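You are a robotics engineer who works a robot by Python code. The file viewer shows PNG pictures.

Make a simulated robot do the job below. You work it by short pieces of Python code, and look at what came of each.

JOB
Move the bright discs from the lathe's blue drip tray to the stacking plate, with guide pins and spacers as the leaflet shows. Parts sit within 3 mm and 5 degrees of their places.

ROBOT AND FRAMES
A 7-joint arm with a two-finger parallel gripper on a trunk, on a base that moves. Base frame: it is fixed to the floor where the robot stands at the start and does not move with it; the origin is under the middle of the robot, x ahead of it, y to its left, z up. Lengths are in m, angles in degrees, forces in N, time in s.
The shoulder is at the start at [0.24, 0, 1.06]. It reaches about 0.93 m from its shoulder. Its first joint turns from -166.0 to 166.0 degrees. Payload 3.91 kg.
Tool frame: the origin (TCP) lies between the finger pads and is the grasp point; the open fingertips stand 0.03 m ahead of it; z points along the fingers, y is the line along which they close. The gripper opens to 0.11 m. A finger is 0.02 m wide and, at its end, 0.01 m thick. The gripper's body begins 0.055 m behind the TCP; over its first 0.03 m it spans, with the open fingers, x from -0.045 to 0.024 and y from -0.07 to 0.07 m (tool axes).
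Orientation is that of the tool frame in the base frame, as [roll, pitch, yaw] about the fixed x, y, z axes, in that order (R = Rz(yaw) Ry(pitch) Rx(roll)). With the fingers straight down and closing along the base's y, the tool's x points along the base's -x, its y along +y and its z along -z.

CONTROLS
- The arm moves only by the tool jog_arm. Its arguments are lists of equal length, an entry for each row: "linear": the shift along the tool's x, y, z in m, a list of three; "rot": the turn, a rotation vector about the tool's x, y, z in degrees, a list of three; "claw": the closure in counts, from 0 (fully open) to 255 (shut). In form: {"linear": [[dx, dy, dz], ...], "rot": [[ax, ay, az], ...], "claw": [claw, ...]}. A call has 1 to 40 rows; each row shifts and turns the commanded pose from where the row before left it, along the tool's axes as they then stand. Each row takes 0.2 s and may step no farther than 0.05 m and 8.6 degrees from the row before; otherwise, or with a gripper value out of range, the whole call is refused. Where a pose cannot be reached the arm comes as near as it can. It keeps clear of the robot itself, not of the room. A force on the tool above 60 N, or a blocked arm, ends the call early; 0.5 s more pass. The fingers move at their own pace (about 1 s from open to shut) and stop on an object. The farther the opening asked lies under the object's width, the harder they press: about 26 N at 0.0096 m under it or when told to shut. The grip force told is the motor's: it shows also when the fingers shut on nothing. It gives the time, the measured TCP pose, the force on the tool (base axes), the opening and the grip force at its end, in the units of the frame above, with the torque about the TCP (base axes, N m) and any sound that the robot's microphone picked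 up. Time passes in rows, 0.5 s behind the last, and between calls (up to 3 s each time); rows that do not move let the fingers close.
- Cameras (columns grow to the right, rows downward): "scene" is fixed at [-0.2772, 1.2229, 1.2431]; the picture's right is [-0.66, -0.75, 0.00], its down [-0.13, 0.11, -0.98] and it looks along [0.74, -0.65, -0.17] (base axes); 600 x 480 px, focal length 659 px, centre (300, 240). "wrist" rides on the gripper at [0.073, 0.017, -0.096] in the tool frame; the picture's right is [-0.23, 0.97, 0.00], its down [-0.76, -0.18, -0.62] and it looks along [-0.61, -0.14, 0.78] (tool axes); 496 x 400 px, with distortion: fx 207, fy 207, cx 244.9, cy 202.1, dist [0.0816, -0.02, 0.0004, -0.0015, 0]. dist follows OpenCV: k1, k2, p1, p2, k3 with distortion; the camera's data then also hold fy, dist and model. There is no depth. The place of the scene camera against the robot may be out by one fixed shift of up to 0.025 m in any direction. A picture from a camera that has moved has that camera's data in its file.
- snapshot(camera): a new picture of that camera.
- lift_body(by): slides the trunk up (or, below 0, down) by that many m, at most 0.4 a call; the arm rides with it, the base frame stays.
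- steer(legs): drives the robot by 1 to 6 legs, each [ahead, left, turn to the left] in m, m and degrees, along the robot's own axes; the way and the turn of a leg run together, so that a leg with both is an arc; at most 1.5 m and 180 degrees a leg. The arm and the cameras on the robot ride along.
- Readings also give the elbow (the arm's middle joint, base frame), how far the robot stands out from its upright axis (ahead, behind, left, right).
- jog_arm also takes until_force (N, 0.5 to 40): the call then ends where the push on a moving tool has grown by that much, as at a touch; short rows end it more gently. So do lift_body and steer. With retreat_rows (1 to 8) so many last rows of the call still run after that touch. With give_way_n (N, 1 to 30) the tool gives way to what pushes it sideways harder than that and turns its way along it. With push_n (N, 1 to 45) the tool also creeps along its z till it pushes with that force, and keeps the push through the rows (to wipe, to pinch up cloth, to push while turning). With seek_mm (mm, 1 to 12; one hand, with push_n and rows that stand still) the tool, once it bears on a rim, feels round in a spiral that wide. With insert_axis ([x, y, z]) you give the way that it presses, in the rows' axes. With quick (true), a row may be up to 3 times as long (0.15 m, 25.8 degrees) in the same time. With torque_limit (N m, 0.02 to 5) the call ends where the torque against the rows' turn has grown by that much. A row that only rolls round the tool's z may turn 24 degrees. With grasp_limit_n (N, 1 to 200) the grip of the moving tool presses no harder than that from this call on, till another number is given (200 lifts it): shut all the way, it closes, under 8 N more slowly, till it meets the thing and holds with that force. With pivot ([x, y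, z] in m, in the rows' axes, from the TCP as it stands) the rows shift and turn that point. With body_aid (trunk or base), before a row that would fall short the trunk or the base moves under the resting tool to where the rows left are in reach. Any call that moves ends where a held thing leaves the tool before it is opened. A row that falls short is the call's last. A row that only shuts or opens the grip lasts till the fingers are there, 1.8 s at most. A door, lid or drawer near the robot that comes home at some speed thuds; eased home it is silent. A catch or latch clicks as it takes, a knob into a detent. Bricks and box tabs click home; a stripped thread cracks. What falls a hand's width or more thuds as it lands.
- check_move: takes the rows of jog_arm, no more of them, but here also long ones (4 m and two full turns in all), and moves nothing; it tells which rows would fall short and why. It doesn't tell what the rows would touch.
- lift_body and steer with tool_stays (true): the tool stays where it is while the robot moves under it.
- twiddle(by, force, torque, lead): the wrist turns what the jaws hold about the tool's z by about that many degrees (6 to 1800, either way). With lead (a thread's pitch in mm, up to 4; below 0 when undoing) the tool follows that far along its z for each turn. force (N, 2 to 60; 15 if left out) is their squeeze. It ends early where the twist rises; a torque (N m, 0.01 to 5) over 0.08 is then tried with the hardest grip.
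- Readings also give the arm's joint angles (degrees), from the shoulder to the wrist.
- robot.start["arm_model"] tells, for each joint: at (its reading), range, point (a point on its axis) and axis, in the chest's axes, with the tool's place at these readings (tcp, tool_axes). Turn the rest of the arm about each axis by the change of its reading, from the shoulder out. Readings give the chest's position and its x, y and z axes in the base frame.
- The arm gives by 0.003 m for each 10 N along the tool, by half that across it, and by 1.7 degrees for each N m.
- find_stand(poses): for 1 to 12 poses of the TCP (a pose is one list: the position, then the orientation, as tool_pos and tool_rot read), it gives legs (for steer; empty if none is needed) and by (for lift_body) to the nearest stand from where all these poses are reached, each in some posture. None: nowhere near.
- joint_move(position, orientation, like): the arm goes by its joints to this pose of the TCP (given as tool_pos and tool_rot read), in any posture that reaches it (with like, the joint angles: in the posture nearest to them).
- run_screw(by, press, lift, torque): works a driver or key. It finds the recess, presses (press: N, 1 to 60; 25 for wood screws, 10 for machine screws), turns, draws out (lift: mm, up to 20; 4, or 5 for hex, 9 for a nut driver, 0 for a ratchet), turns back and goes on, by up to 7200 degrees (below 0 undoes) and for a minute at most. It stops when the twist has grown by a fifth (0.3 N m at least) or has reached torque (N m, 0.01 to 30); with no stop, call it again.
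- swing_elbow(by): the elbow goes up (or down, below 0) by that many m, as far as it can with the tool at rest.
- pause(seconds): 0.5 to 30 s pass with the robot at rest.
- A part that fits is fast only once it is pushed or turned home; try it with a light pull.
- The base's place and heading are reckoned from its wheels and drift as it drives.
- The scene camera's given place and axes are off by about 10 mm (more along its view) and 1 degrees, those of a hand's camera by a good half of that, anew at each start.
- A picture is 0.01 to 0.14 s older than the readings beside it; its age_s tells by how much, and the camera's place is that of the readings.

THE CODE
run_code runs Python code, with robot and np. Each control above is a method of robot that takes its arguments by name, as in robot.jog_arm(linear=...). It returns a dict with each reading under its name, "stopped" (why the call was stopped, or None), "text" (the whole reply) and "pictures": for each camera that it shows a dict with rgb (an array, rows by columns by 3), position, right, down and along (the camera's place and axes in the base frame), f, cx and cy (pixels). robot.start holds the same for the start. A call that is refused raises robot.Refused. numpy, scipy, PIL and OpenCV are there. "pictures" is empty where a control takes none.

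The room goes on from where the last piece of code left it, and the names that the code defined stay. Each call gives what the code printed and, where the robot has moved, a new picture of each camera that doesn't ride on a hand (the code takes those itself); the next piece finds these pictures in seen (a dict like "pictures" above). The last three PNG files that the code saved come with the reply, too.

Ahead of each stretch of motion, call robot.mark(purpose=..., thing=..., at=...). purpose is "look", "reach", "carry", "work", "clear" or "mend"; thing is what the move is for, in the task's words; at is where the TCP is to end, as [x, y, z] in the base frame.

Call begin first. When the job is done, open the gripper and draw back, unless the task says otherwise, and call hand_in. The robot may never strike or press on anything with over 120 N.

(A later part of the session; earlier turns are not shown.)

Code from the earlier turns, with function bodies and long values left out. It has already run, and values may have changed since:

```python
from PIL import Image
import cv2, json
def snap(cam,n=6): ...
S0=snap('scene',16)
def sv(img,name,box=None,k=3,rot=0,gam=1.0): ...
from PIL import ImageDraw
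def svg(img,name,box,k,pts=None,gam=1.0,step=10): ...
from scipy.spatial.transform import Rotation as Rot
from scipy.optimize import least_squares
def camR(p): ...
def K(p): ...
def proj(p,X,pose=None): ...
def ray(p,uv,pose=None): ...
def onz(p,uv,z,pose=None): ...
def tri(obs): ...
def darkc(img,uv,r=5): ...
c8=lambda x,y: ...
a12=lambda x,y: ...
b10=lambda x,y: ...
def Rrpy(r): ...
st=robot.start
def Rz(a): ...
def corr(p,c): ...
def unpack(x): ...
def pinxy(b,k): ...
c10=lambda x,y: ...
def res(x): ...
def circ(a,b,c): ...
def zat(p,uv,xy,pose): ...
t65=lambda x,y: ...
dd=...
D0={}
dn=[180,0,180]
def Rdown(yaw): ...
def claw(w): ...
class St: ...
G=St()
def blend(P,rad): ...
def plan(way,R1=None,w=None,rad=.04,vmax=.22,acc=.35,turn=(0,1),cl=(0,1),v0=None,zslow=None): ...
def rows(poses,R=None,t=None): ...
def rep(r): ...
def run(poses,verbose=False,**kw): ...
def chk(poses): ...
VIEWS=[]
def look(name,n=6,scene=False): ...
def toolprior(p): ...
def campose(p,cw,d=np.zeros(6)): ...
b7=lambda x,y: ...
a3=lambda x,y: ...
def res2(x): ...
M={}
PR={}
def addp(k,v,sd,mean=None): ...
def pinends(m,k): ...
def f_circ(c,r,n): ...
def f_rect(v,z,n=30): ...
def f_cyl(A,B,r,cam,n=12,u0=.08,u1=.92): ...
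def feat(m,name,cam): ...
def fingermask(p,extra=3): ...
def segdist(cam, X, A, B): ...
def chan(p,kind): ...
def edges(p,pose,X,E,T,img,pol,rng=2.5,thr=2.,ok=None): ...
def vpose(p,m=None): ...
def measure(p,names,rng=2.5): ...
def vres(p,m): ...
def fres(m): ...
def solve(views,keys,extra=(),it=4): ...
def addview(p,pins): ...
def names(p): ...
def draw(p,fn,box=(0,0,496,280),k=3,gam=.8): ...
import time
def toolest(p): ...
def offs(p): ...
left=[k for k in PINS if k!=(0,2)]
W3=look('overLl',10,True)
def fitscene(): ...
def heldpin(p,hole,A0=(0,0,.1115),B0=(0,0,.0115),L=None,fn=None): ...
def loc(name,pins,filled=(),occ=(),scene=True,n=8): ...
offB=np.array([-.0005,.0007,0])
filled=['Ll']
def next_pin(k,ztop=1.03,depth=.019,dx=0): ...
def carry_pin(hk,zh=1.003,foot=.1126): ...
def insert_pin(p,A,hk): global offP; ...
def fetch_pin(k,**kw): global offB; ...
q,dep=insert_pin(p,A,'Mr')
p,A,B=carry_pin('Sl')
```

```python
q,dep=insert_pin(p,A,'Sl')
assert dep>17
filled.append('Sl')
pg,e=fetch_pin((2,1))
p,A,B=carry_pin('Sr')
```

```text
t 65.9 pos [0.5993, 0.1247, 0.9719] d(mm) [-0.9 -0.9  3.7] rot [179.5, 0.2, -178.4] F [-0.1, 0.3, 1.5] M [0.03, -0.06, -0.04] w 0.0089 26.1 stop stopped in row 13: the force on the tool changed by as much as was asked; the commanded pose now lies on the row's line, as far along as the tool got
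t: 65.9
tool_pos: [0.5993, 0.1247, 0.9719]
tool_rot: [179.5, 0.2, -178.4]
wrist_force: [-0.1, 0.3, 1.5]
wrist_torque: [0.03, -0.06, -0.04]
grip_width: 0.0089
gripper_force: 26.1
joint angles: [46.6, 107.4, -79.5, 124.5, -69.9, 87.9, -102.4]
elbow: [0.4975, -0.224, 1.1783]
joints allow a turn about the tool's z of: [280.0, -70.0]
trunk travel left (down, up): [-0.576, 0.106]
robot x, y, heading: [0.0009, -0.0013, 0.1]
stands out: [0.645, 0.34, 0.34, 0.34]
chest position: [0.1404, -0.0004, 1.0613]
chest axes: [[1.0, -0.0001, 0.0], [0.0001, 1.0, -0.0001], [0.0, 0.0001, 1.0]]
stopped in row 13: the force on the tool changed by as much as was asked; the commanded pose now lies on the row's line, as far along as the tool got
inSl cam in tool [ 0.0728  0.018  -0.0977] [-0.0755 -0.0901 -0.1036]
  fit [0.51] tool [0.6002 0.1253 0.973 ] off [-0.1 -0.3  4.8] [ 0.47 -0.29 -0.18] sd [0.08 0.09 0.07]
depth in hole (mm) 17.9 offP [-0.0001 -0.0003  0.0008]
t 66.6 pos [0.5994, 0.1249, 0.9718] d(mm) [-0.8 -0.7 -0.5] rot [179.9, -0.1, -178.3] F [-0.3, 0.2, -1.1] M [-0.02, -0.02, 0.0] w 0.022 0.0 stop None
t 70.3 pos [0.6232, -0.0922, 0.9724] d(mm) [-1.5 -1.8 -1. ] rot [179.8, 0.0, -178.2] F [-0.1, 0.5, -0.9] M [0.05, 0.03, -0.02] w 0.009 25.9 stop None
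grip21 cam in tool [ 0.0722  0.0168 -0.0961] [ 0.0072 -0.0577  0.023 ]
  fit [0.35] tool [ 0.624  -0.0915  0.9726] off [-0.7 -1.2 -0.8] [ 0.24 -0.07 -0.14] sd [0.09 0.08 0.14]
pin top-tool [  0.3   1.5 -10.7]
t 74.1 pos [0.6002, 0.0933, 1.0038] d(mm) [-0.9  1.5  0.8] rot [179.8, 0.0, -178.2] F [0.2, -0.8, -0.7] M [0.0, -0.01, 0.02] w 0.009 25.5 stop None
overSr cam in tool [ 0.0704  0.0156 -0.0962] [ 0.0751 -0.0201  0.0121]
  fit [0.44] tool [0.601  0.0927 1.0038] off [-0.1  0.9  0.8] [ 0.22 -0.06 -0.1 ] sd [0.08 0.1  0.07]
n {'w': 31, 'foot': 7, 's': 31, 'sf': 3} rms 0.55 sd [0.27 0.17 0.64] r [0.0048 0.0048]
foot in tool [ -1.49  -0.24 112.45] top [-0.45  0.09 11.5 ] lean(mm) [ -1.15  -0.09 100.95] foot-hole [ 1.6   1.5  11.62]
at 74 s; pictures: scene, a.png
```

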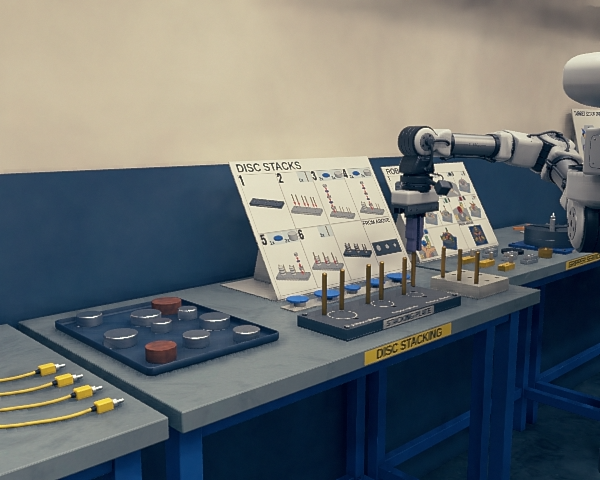

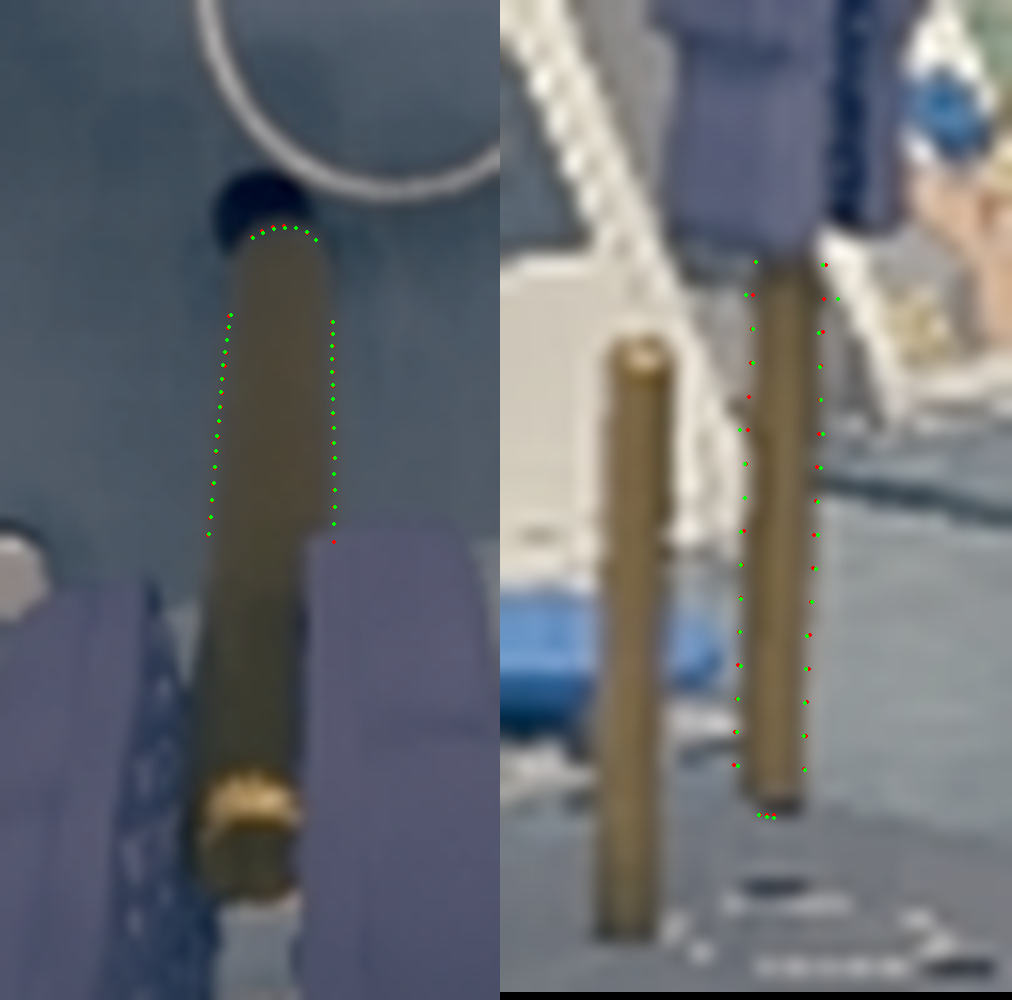

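```python
A2=A.copy();A2[:2]-=.6*(offs(p)[0][:2]-[.0003,.0001])
q,dep=insert_pin(p,A2,'Sr')
svg(q['rgb'],'b.png',(0,0,496,280),3,gam=.8,step=20)
```

```text
t 77.5 pos [0.6003, 0.0917, 0.9734] d(mm) [1.  0.9 4. ] rot [179.8, 0.0, -178.3] F [0.6, 0.1, 0.4] M [-0.01, 0.04, 0.0] w 0.009 26.1 stop stopped in row 14: the force on the tool changed by as much as was asked; the commanded pose now lies on the row's line, as far along as the tool got
t: 77.5
tool_pos: [0.6003, 0.0917, 0.9734]
tool_rot: [179.8, 0.0, -178.3]
wrist_force: [0.6, 0.1, 0.4]
wrist_torque: [-0.01, 0.04, 0.0]
grip_width: 0.009
gripper_force: 26.1
joint angles: [51.9, 104.7, -77.8, 126.2, -70.9, 90.6, -105.7]
elbow: [0.4842, -0.2537, 1.1634]
joints allow a turn about the tool's z of: [280.0, -70.0]
trunk travel left (down, up): [-0.577, 0.105]
robot x, y, heading: [0.0009, -0.0013, 0.1]
stands out: [0.646, 0.34, 0.34, 0.34]
chest position: [0.1395, -0.0, 1.0626]
chest axes: [[1.0, 0.0, 0.0001], [0.0, 1.0, 0.0], [-0.0001, 0.0, 1.0]]
stopped in row 14: the force on the tool changed by as much as was asked; the commanded pose now lies on the row's line, as far along as the tool got
inSr cam in tool [ 0.073   0.0154 -0.097 ] [0.0504 0.0727 0.0395]
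  fit [0.56] tool [0.6    0.0905 0.9732] off [ 0.7 -0.3  3.8] [ 0.27 -0.08 -0.12] sd [0.07 0.08 0.07]
depth in hole (mm) 19.0 offP [ 0.0007 -0.0003  0.0008]
at 77 s; pictures: scene, b.png
```

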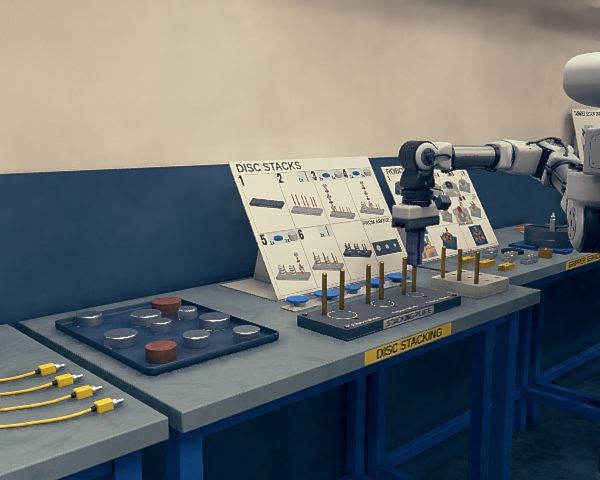

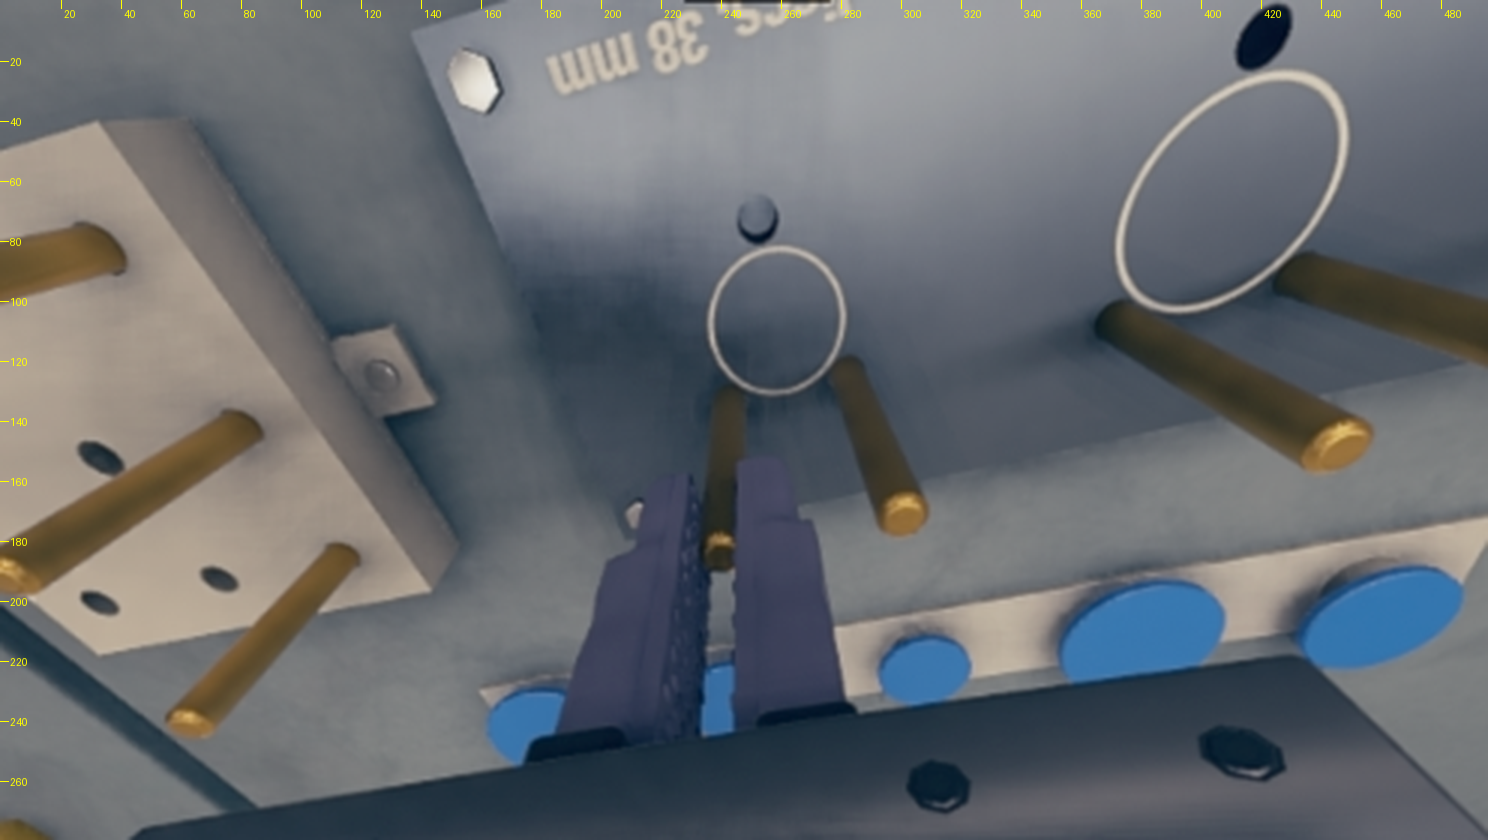

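```python
filled.append('Sr')
addp('pr',.0045,.0005)
t0=time.time()
VS=[p for p in VIEWS if p['name'] in('start','hover02','overLl','inLl','grip12','overLr','overMl','inMl','grip01','overMr','overSl','overSr','inSr','grip21')]
M['s0'][:2]=[.729,.3125];PR['s0']=(M['s0'].copy(),PR['s0'][1])
for p in VS:
    if p['name'].endswith(('Sl','Sr')): p['filled']=list(set(p['filled'])|{'Sf'})
    if p['name'].endswith(('Ml','Mr')): p['filled']=list(set(p['filled'])|{'Mf'})
    measure(p,names(p),2.5)
keys=[k for k in M if k[0]!='v']+['v'+p['name'] for p in VS]
SD,q_=solve(VS,keys,[fres],3)
print(q_,time.time()-t0)
for k in keys:
    if k[0] not in 'pv' or k in('pl','pr'): print(k,M[k],(SD[k]*1000).round(2))
ps=fitscene()
am=st['arm_model']
AP=np.array(am['point']);AX=np.array(am['axis']);AX/=np.linalg.norm(AX,axis=1)[:,None];AQ=np.array(am['at']);RG=np.array(am['range'])
def fk(qd):
    R=np.eye(3);t=np.zeros(3);pts=[]
    for i in range(7):
        pts.append(R@AP[i]+t);Ri=Rot.from_rotvec(AX[i]*np.radians(qd[i]-AQ[i])).as_matrix()
        t=t+R@(AP[i]-Ri@AP[i]);R=R@Ri
    return R@np.array(am['tool_axes']).T,R@np.array(am['tcp'])+t,pts
print(fk(G.last['joint angles'])[1]+[.14,0,1.06],G.last['tool_pos'])
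for e in(2,20,40,147):
    q7=AQ.copy();q7[3]=e;pts_=fk(q7)[2];print(e,np.linalg.norm(pts_[5]-pts_[1]))
```

```text
[0.28, 0.39, 0.19, 0.23, 0.38, 0.2, 0.2, 0.17, 0.28, 0.18, 0.19, 0.24, 0.17, 0.2, 0.59] 20.634876489639282
cw [-0.005  -0.0109  0.0002 -0.0071  0.0034  0.0048] [0.84 0.65 0.73 0.31 0.2  0.49]
zp [0.8794] [0.54]
hr [0.0051] [0.02]
pr [0.0044] [0.01]
zb [0.8874] [0.54]
zt [0.9611] [0.53]
fw [0.0092] [0.19]
hLf [0.5425 0.3377] [0.42 0.35]
hLl [0.6007 0.3637] [0.42 0.35]
hLr [0.6021 0.3149] [0.38 0.28]
hMf [0.5504 0.2178] [0.34 0.23]
hMl [0.6005 0.2402] [0.35 0.25]
hMr [0.6015 0.1983] [0.34 0.24]
hSf [0.5583 0.108 ] [0.33 0.24]
hSl [0.5999 0.1266] [0.34 0.23]
hSr [0.6007 0.0916] [0.34 0.24]
rL [0.5771 0.3387 0.0277] [0.37 0.27 0.03]
rM [0.5801 0.2186 0.023 ] [0.34 0.23 0.02]
rS [0.583  0.1085 0.0182] [0.33 0.23 0.02]
pl [0.0258 0.5126 0.6425 0.0284 0.3887] [0.89 0.35 0.37 0.58 0.62]
bl [ 0.026   0.5126  0.6425 -0.1715 -0.0415] [1.25 0.35 0.39 0.8  0.77]
bg [ 0.534  -0.0477  0.0259  0.0449] [0.36 0.29 1.79 0.08]
s0 [0.74   0.3088 0.023 ] [2.53 5.29 5.7 ]
s1 [0.7319 0.2294 0.0286] [0.41 0.27 0.09]
s2 [0.733  0.147  0.0184] [0.4  0.27 0.09]
s3 [0.736  0.0654 0.0235] [0.4  0.28 0.09]
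s4 [ 0.7391 -0.0226  0.0287] [0.42 0.32 0.09]
zs [0.8755] [0.56]
scene [ 0.0059  0.0037 -0.0023  0.0084  0.0117 -0.    ] 0.6512917785452412
[0.6    0.0908 0.9705] [0.6003, 0.0917, 0.9734]
2 0.7211541335796581
20 0.7213403130997067
40 0.7007300682399243
147 0.27211950939820706
at 77 s; pictures: none, as the robot has not moved
```

```python
def topview(p,pose,z,x0,x1,y0,y1,res=.0004):
    xs=np.arange(x1,x0,-res);ys=np.arange(y1,y0,-res);Y,X=np.meshgrid(ys,xs)
    Pn=np.stack([X.ravel(),Y.ravel(),np.full(X.size,z)],1);uv=proj(p,Pn,pose).astype(np.float32)
    c=(Pn-pose[1])@pose[0];uv[(c[:,2]<=0)|(np.hypot(c[:,0],c[:,1])>1.7*c[:,2])]=-10
    im=cv2.remap(p['rgb'],uv[:,0].reshape(X.shape),uv[:,1].reshape(X.shape),cv2.INTER_CUBIC)
    im=Image.fromarray((255*(im/255.)**.8).astype(np.uint8));d=ImageDraw.Draw(im)
    for x in np.arange(np.ceil(x0*50)/50,x1,.02): d.text((2,(x1-x)/res-5),'- %.2f'%x,fill=(255,255,0))
    for y in np.arange(np.ceil(y0*50)/50,y1,.02): d.text(((y1-y)/res-2,0),'|%.2f'%y,fill=(255,255,0))
    return im
c=onz(S0,c8(580,520),M['zp'][0],ps)[0];ztab=zat(S0,c8(580,614),c[:2],ps);print('table',ztab)
# discs seen in both cameras
a3v={'h':(1294,298),'e':(1192,572),'c':(1405,620)}
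for k,uv in a3v.items():
    l,r_,y=dd[k];print(k,tri([(W3,a3(*uv),vpose(W3)),(S0,t65((l+r_)/2,y),ps)]))
for k,(l,r_,y) in dd.items():
    z=.8805 if k[0]!='r' else .8865
    c=onz(S0,t65((l+r_)/2,y),z,ps)[0];a=ray(S0,t65(l,y),ps)[1][0];b=ray(S0,t65(r_,y),ps)[1][0]
    D0[k]=c;print(k,c,round(1000*np.linalg.norm(a-b)*np.linalg.norm(c-ps[1]),1))
topview(W3,vpose(W3),.8805,.55,.95,.42,.80).save('a.png')
topview(S0,ps,.8805,.55,.95,.42,.80).save('b.png')
```

```text
table 0.8576341188677694
h (array([0.6197, 0.5368, 0.8799]), [np.float64(0.1), np.float64(0.1)])
e (array([0.7241, 0.533 , 0.8796]), [np.float64(0.0), np.float64(0.0)])
c (array([0.734 , 0.5881, 0.9069]), [np.float64(3.8), np.float64(3.8)])
a [0.894  0.7045 0.8805] 47.7
b [0.8288 0.6203 0.8805] 58.0
c [0.8044 0.5422 0.8805] 37.5
d [0.7646 0.6237 0.8805] 38.2
e [0.7216 0.5347 0.8805] 58.0
f [0.7437 0.7155 0.8805] 58.0
g [0.653  0.6201 0.8805] 47.3
h [0.6185 0.5378 0.8805] 48.4
r1 [0.8654 0.5531 0.8865] 59.7
r2 [0.6247 0.7055 0.8865] 50.5
at 77 s; pictures: a.png, b.png
```

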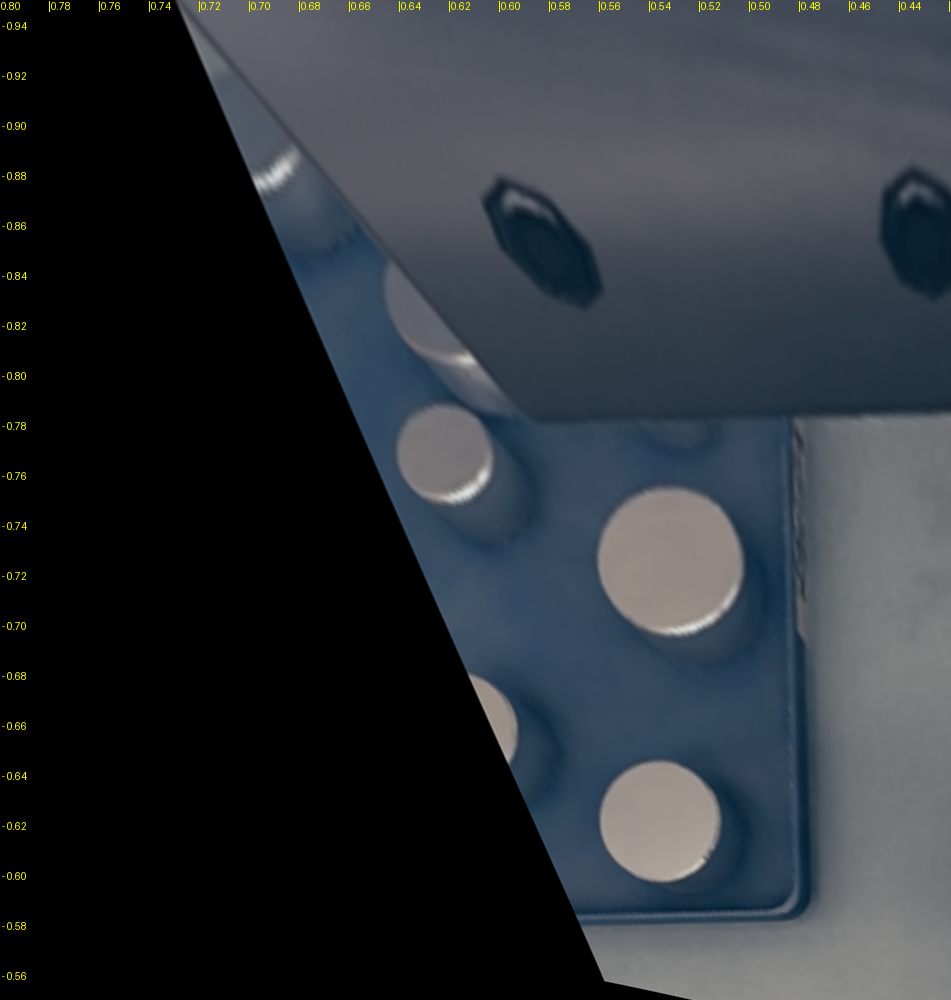

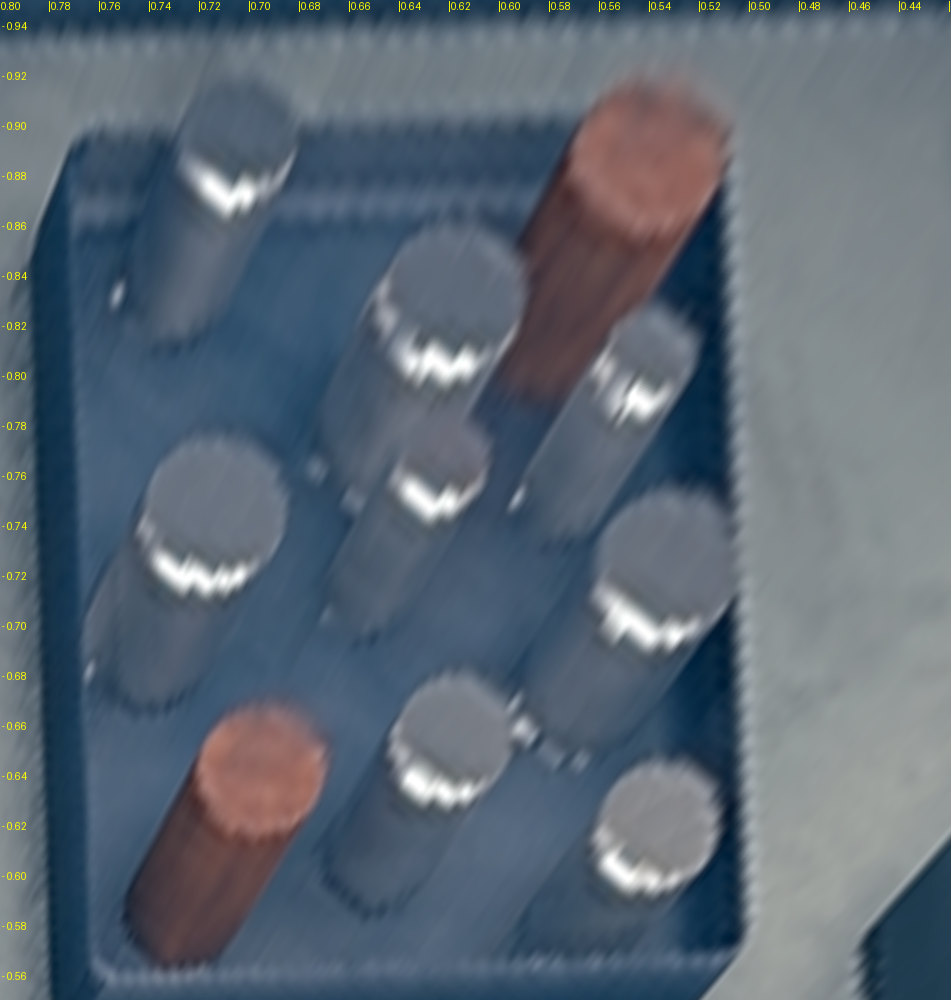

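```python
for uv in((183,412),(540,290),(167,417),(100,442),(30,470)): print(uv,onz(S0,uv,.8575,ps)[0])
def ik(Rt,t,sh,q0):
    def f(qq):
        R,p_,pts_=fk(qq);return np.r_[(p_+sh-t)*1000,Rot.from_matrix(R@Rt.T).as_rotvec(degrees=True)*3,(qq-q0)*.002]
    o=least_squares(f,np.clip(q0,RG[:,0]+1,RG[:,1]-1),bounds=(RG[:,0],RG[:,1]));return o.x.round(0),round(np.linalg.norm(o.fun[:6]),1)
sh=np.array([.14+.04,.45,1.06]);q0=np.array(G.last['joint angles'])
for nm,t,yaw in[('a',(.896,.704,.895),0),('aup',(.896,.704,1.),0),('e',(.724,.533,.895),55),('e-',(.724,.533,.895),-55),('f',(.746,.714,.895),55),('f-',(.746,.714,.895),-55),('h',(.62,.537,.895),45),('L',(.577,.339,.912),1.5),('Lfront',(.555,.339,.912),1.5),('Lf',(.5425,.338,.98),1.5),('Lfup',(.5425,.338,1.1),1.5),('s4',(.739,-.023,.9),1.5),('p20',(.624,-.045,1.1),1.5),('S',(.583,.108,.912),1.5)]:
    print(nm,*ik(Rdown(yaw),np.array(t),sh,q0))
sv(seen['scene']['rgb'] if 'scene' in seen else S0['rgb'],'a.png',None,2,gam=.6)
```

```text
(183, 412) [0.4383 0.7801 0.8575]
(540, 290) [ 0.4661 -0.214   0.8575]
(167, 417) [0.4389 0.8041 0.8575]
(100, 442) [0.431  0.9009 0.8575]
(30, 470) [0.4198 0.9882 0.8575]
a [   6.   95.  -93.   57.  -84.   91. -129.] 0.0
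aup [   3.  103.  -89.   50.  -80.   99. -132.] 0.0
e [  46.   97.  -88.  114.  -83.   89. -168.] 0.0
e- [ 46. 102. -92. 114. -79.  83. -59.] 0.0
f [  18.   97.  -90.   95.  -83.   89. -158.] 0.0
f- [ 18. 101. -94.  95. -80.  85. -49.] 0.0
h [  53.   98.  -86.  133.  -82.   88. -145.] 0.0
L [  90.   96.  -81.  138.  -79.   91. -133.] 0.0
Lfront [  94.   95.  -80.  142.  -79.   92. -133.] 0.0
Lf [  93.   93.  -66.  140.  -69.  103. -131.] 0.0
Lfup [  86.   98.  -49.  129.  -55.  115. -128.] 0.0
s4 [  82.   99.  -95.   77.  -90.   83. -172.] 57.1
p20 [  92.   99.  -64.   79.  -90.  113. -172.] 74.9
S [ 103.   86.  -78.  112.  -90.  103. -172.] 3.1
at 77 s; pictures: a.png
```

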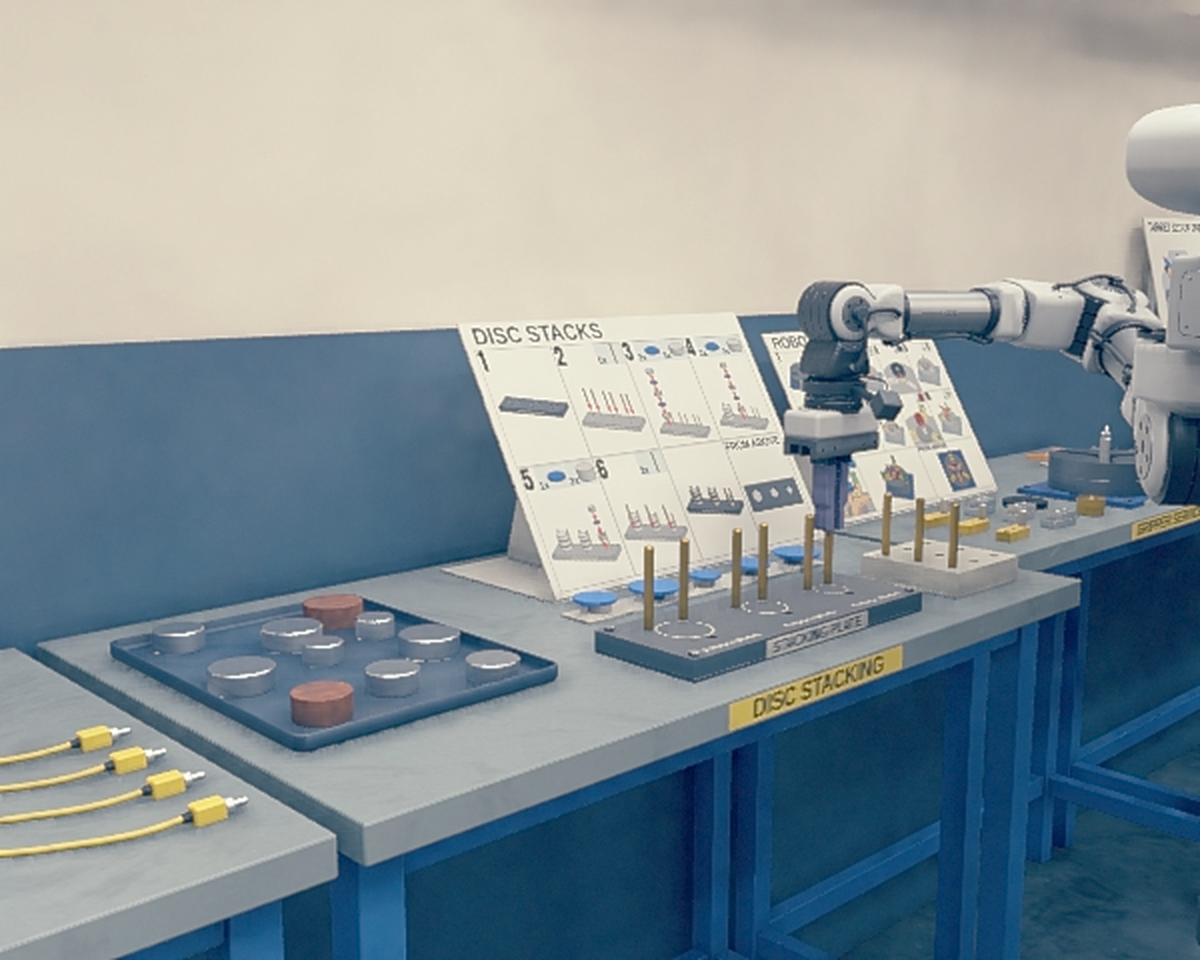

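```python
for dx,dy in((.03,.42),(.04,.39),(.03,.40)):
    sh=np.array([.14+dx,dy,1.06]);print('stand',dx,dy)
    for nm,t,yaw in[('a',(.896,.704,.895),0),('aup',(.896,.704,.95),0),('L',(.577,.339,.912),1.5),('Lfront',(.56,.339,.912),1.5),('Lup',(.56,.339,1.01),1.5),('s4',(.739,-.023,.9),-30),('s3',(.736,.065,.9),-20),('s2',(.733,.147,.9),0),('S',(.583,.108,.912),0),('Sup',(.583,.108,1.01),0),('p20',(.624,-.045,1.1),-30),('p00',(.534,-.048,.98),-40),('Lf',(.5425,.338,.98),1.5)]:
        print('  ',nm,*ik(Rdown(yaw),np.array(t),sh,q0))
poses=[[.896,.704,.895]+dn,[.577,.339,.912]+dn,[.583,.108,.912]+dn,[.739,-.023,.9,180,0,150],[.724,.533,.895,180,0,125]]
print(robot.find_stand(poses=poses)['text'])
```

```text
stand 0.03 0.42
   a [  -1.   95.  -93.   47.  -84.   91. -132.] 0.0
   aup [  -2.   99.  -92.   44.  -83.   95. -134.] 0.0
   L [  85.   97.  -82.  138.  -79.   90. -127.] 0.0
   Lfront [  87.   97.  -81.  141.  -79.   91. -127.] 0.0
   Lup [  84.   96.  -63.  135.  -66.  104. -125.] 0.0
   s4 [  76.   96.  -92.   64.  -83.   91. -161.] 0.0
   s3 [  79.   97.  -91.   83.  -83.   90. -156.] 0.0
   s2 [  78.   97.  -90.   95.  -83.   90. -163.] 0.0
   S [ 103.   96.  -85.  115.  -82.   92. -167.] 0.0
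   Sup [ 100.   96.  -71.  111.  -77.  105. -167.] 0.0
   p20 [  89.  109.  -77.   69.  -77.  109. -166.] 0.0
   p00 [ 107.  100.  -81.   92.  -80.   98. -154.] 0.0
   Lf [  87.   95.  -67.  140.  -69.  101. -125.] 0.0
stand 0.04 0.39
   a [  -5.   95.  -93.   45.  -84.   91. -131.] 0.0
   aup [  -6.   99.  -92.   42.  -83.   96. -132.] 0.0
   L [  81.   98.  -81.  141.  -78.   90. -121.] 0.0
   Lfront [  83.   97.  -80.  144.  -78.   90. -120.] 0.0
   Lup [  80.   98.  -62.  138.  -64.  102. -119.] 0.0
   s4 [  79.   97.  -92.   74.  -83.   90. -155.] 0.0
   s3 [  80.   97.  -91.   89.  -83.   89. -151.] 0.0
   s2 [  79.   97.  -89.  100.  -83.   89. -158.] 0.0
   S [ 104.   96.  -84.  121.  -82.   92. -163.] 0.0
   Sup [ 101.   95.  -69.  116.  -76.  106. -162.] 0.0
   p20 [  93.  107.  -73.   77.  -76.  109. -160.] 0.0
   p00 [ 110.   99.  -79.   99.  -79.   99. -150.] 0.0
   Lf [  84.   96.  -66.  143.  -67.   99. -119.] 0.0
stand 0.03 0.4
   a [  -5.   95.  -93.   42.  -84.   91. -133.] 0.0
   aup [  -6.   99.  -92.   39.  -83.   96. -135.] 0.0
   L [  82.   98.  -82.  139.  -79.   90. -124.] 0.0
   Lfront [  84.   97.  -81.  142.  -78.   90. -123.] 0.0
   Lup [  81.   98.  -63.  136.  -65.  102. -122.] 0.0
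   s4 [  77.   96.  -92.   69.  -83.   90. -158.] 0.0
   s3 [  79.   97.  -91.   86.  -83.   90. -153.] 0.0
   s2 [  77.   97.  -90.   97.  -83.   89. -160.] 0.0
   S [ 102.   96.  -85.  118.  -82.   92. -164.] 0.0
   Sup [ 100.   96.  -70.  113.  -76.  106. -163.] 0.0
   p20 [  90.  108.  -75.   73.  -76.  109. -162.] 0.0
   p00 [ 108.  100.  -80.   96.  -79.   98. -151.] 0.0
   Lf [  84.   96.  -67.  141.  -68.  100. -121.] 0.0
legs: [[0.225, 0.375, 0.0]]
by: -0.2
at 77 s; pictures: scene
```

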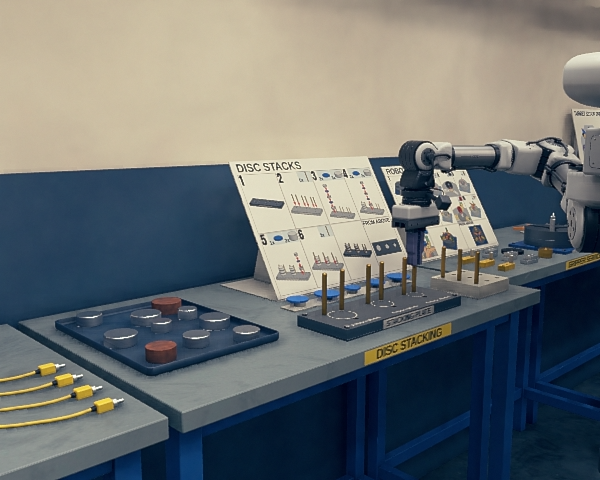

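```python
robot.mark(purpose='clear',thing='guide pin',at=[G.t[0],G.t[1],1.05])
run([(G.R,G.t,claw(.021))])
run(plan([np.r_[G.t[:2],1.05]],w=.05,cl=(.55,1)))
robot.mark(purpose='reach',thing='bright disc',at=[G.t[0]+.04,G.t[1]+.41,1.05])
r=robot.steer(legs=[[.04,.41,0]]);print(r['text']);G.last=r
Wb=look('tray0',8,True)
svg(Wb['rgb'],'a.png',(0,0,496,280),3,gam=.8,step=20)
```

```text
t 78.2 pos [0.6003, 0.0917, 0.9734] d(mm) [1.  0.9 1. ] rot [179.8, 0.0, -178.3] F [-0.6, -0.8, 1.1] M [0.0, 0.02, -0.02] w 0.0208 0.1 stop None
t 79.6 pos [0.5985, 0.0907, 1.051] d(mm) [-0.8 -0.1  1. ] rot [-180.0, -0.2, -178.2] F [0.5, -0.7, 0.2] M [-0.02, 0.01, -0.01] w 0.0499 0.0 stop None
t: 83.3
tool_pos: [0.6407, 0.5097, 1.0501]
tool_rot: [-179.8, -0.2, -178.3]
wrist_force: [0.0, 0.3, -1.2]
wrist_torque: [-0.02, 0.05, -0.03]
grip_width: 0.0499
gripper_force: 0.1
joint angles: [51.5, 109.5, -68.8, 120.4, -62.2, 97.3, -107.4]
elbow: [0.5154, 0.1794, 1.194]
trunk travel left (down, up): [-0.577, 0.105]
robot x, y, heading: [0.0425, 0.4223, -0.0]
stands out: [0.646, 0.34, 0.34, 0.34]
chest position: [0.1808, 0.4208, 1.061]
chest axes: [[1.0, -0.0011, -0.0001], [0.0011, 1.0, -0.0004], [0.0001, 0.0004, 1.0]]
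tray0 cam in tool [ 0.0726  0.0189 -0.0974] [ 0.0279  0.0482 -0.0059]
at 83 s; pictures: scene, a.png
```

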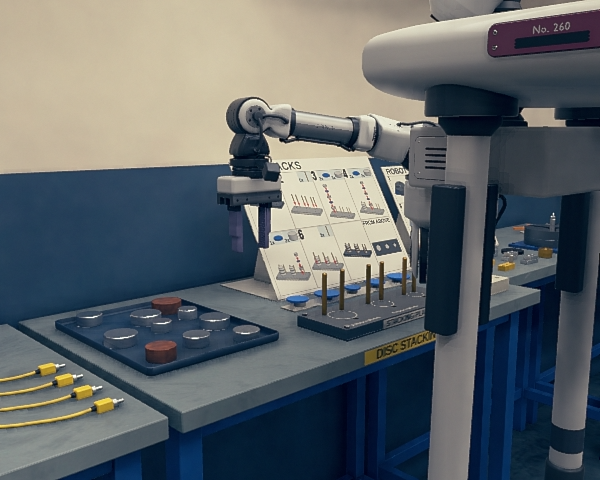

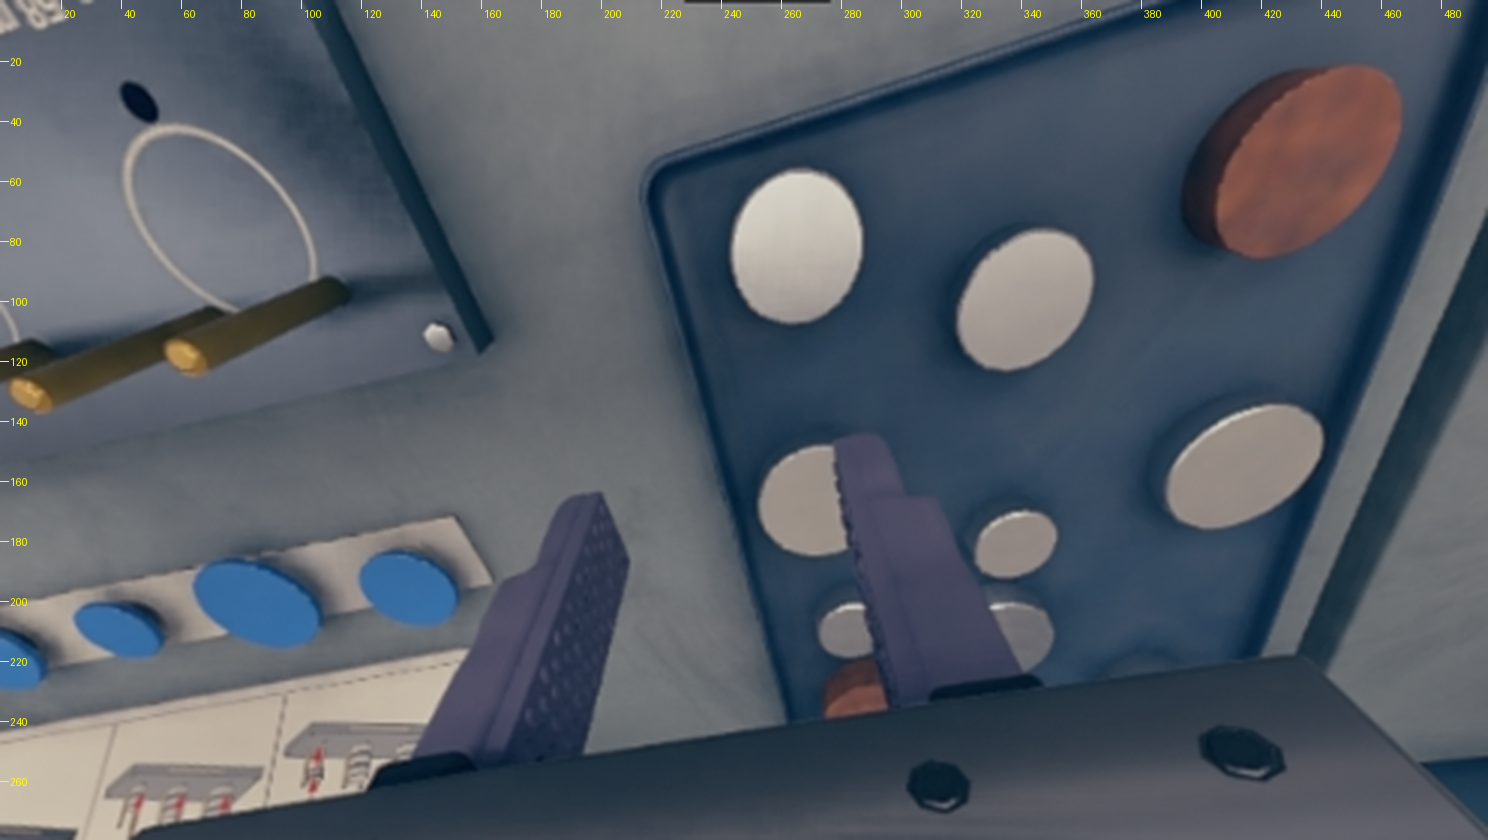

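```python
Wb['pins']=[];Wb['filled']=list(filled)
def platepins(f): return [(np.r_[M['h'+k],.88],np.r_[M['h'+k],.961],.0045) for k in f]
Wb['occ']=platepins(filled)
addp('vtray0',np.zeros(6),np.array([.0012,.0012,.015,.01,.01,.0006]))
Wb['prior']=toolprior(Wb)
# coarse start from points
hl=darkc(Wb['f32'],a3(139,102),9)
def f(d):
    po=campose(Wb,M['cw'],np.r_[0,0,d,0]);return np.r_[proj(Wb,np.r_[M['hLf'],M['zp']],po)[0]-hl,proj(Wb,np.r_[M['s1'][:2],M['zs']],po)[0]-a3(257,602),proj(Wb,np.r_[M['s2'][:2],M['zs']],po)[0]-a3(118,629),proj(Wb,[.6197,.5368,.8799],po)[0]-a3(797,246)]
o=least_squares(f,np.zeros(3),x_scale=.001);print(o.x,o.fun);M['vtray0'][2:5]=o.x
po=vpose(Wb)
addp('zd',.8797,.002)
RAD=dict(a=.024,b=.029,c=.019,d=.019,e=.029,f=.029,g=.024,h=.024)
ini=dict(a=(.896,.704),b=(.831,.619),c=(.806,.541),d=(.767,.623),e=(.724,.533),f=(.746,.714),g=(.655,.619),h=(.620,.537))
for k in RAD: addp('d'+k,[*ini[k],RAD[k]],np.array([.005,.005,.002]))
M['s0'][:]=[*onz(Wb,a3(408,587),M['zs'][0],po)[0,:2],.0235];PR['s0']=(M['s0'].copy(),np.array([.005,.005,.001]));print(M['s0'])
def measure(p,names,rng=2.5):
    pose=vpose(p);cam=pose[1];p['mask']=fingermask(p);p['ms']={}
    occ={'p%d%d'%k:pinends(M,k)+(.0045,) for k in p['pins']}
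    for i,oc in enumerate(p.get('occ',[])): occ['o%d'%i]=oc
    for nm in names:
        X,E,T=feat(M,nm,cam);ok=np.ones(len(X),bool);t=nm[0]
        for k,(A,B,r_) in occ.items():
            if k==nm or (t=='t' and k[1:]==nm[1:]): continue
            ok&=segdist(cam,X,A,B)>r_+.002
        toward=((cam-X)[:,:2]*E[:,:2]).sum(1)/np.linalg.norm((cam-X)[:,:2],axis=1)
        if t=='h': a=('g',1,4)
        elif t=='r': a=('g','ridge',5)
        elif t=='s': a=('br',-1,8); ok&=toward<.1
        elif t=='d': a=('g',-1,6)
        elif nm=='pl': a=('g',0,3)
        elif nm=='bl': a=('g',-1,4)
        elif t=='p': a=('rb',-1,4)
        elif t=='t': a=('rb',-1,4); ok&=toward<-.3
        if not ok.any(): continue
        r_=edges(p,pose,X,E,T,chan(p,a[0]),a[1],rng,a[2],ok)
        if len(r_[0])>=3: p['ms'][nm]=r_
DK=['d'+k for k in RAD]
VD=[p for p in VIEWS if p['name'] in('overLl','inLl','overLr','overMl','start')]
for rng in(4,2,1.5):
    measure(Wb,names(Wb)+DK,rng)
    for p in VD: measure(p,names(p)+DK,rng)
    SD,q_=solve(VD+[Wb],['vtray0','zd','s0']+DK,it=2)
print(q_)
for k in SD: print(k,M[k],(SD[k]*1000).round(2))
draw(Wb,'a.png')
topview(Wb,vpose(Wb),.872,.55,.95,.42,.80).save('b.png')
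```

```text
[-0.0001  0.0006 -0.0027] [ 0.1568 -0.3831  0.0229  1.2243 -0.5997  0.491   0.2351 -0.1486]
[0.7357 0.3123 0.0235]
[0.27, 0.25, 0.29, 0.23, 0.2, 0.33]
vtray0 [ 0.0018  0.0002 -0.0025  0.0004 -0.0029  0.    ] [0.59 0.89 0.35 0.2  0.17 0.19]
zd [0.8798] [0.2]
s0 [0.7377 0.3111 0.0236] [0.26 0.18 0.14]
da [0.896 0.704 0.024] [5. 5. 2.]
db [0.831 0.619 0.029] [5. 5. 2.]
dc [0.8092 0.541  0.0197] [0.39 0.48 0.33]
dd [0.7689 0.6227 0.019 ] [0.3  0.25 0.14]
de [0.726  0.5322 0.029 ] [0.19 0.17 0.06]
df [0.7484 0.7144 0.029 ] [0.32 0.41 0.1 ]
dg [0.6575 0.6177 0.0237] [0.18 0.25 0.07]
dh [0.6218 0.5363 0.0239] [0.1  0.16 0.04]
at 83 s; pictures: a.png, b.png
```

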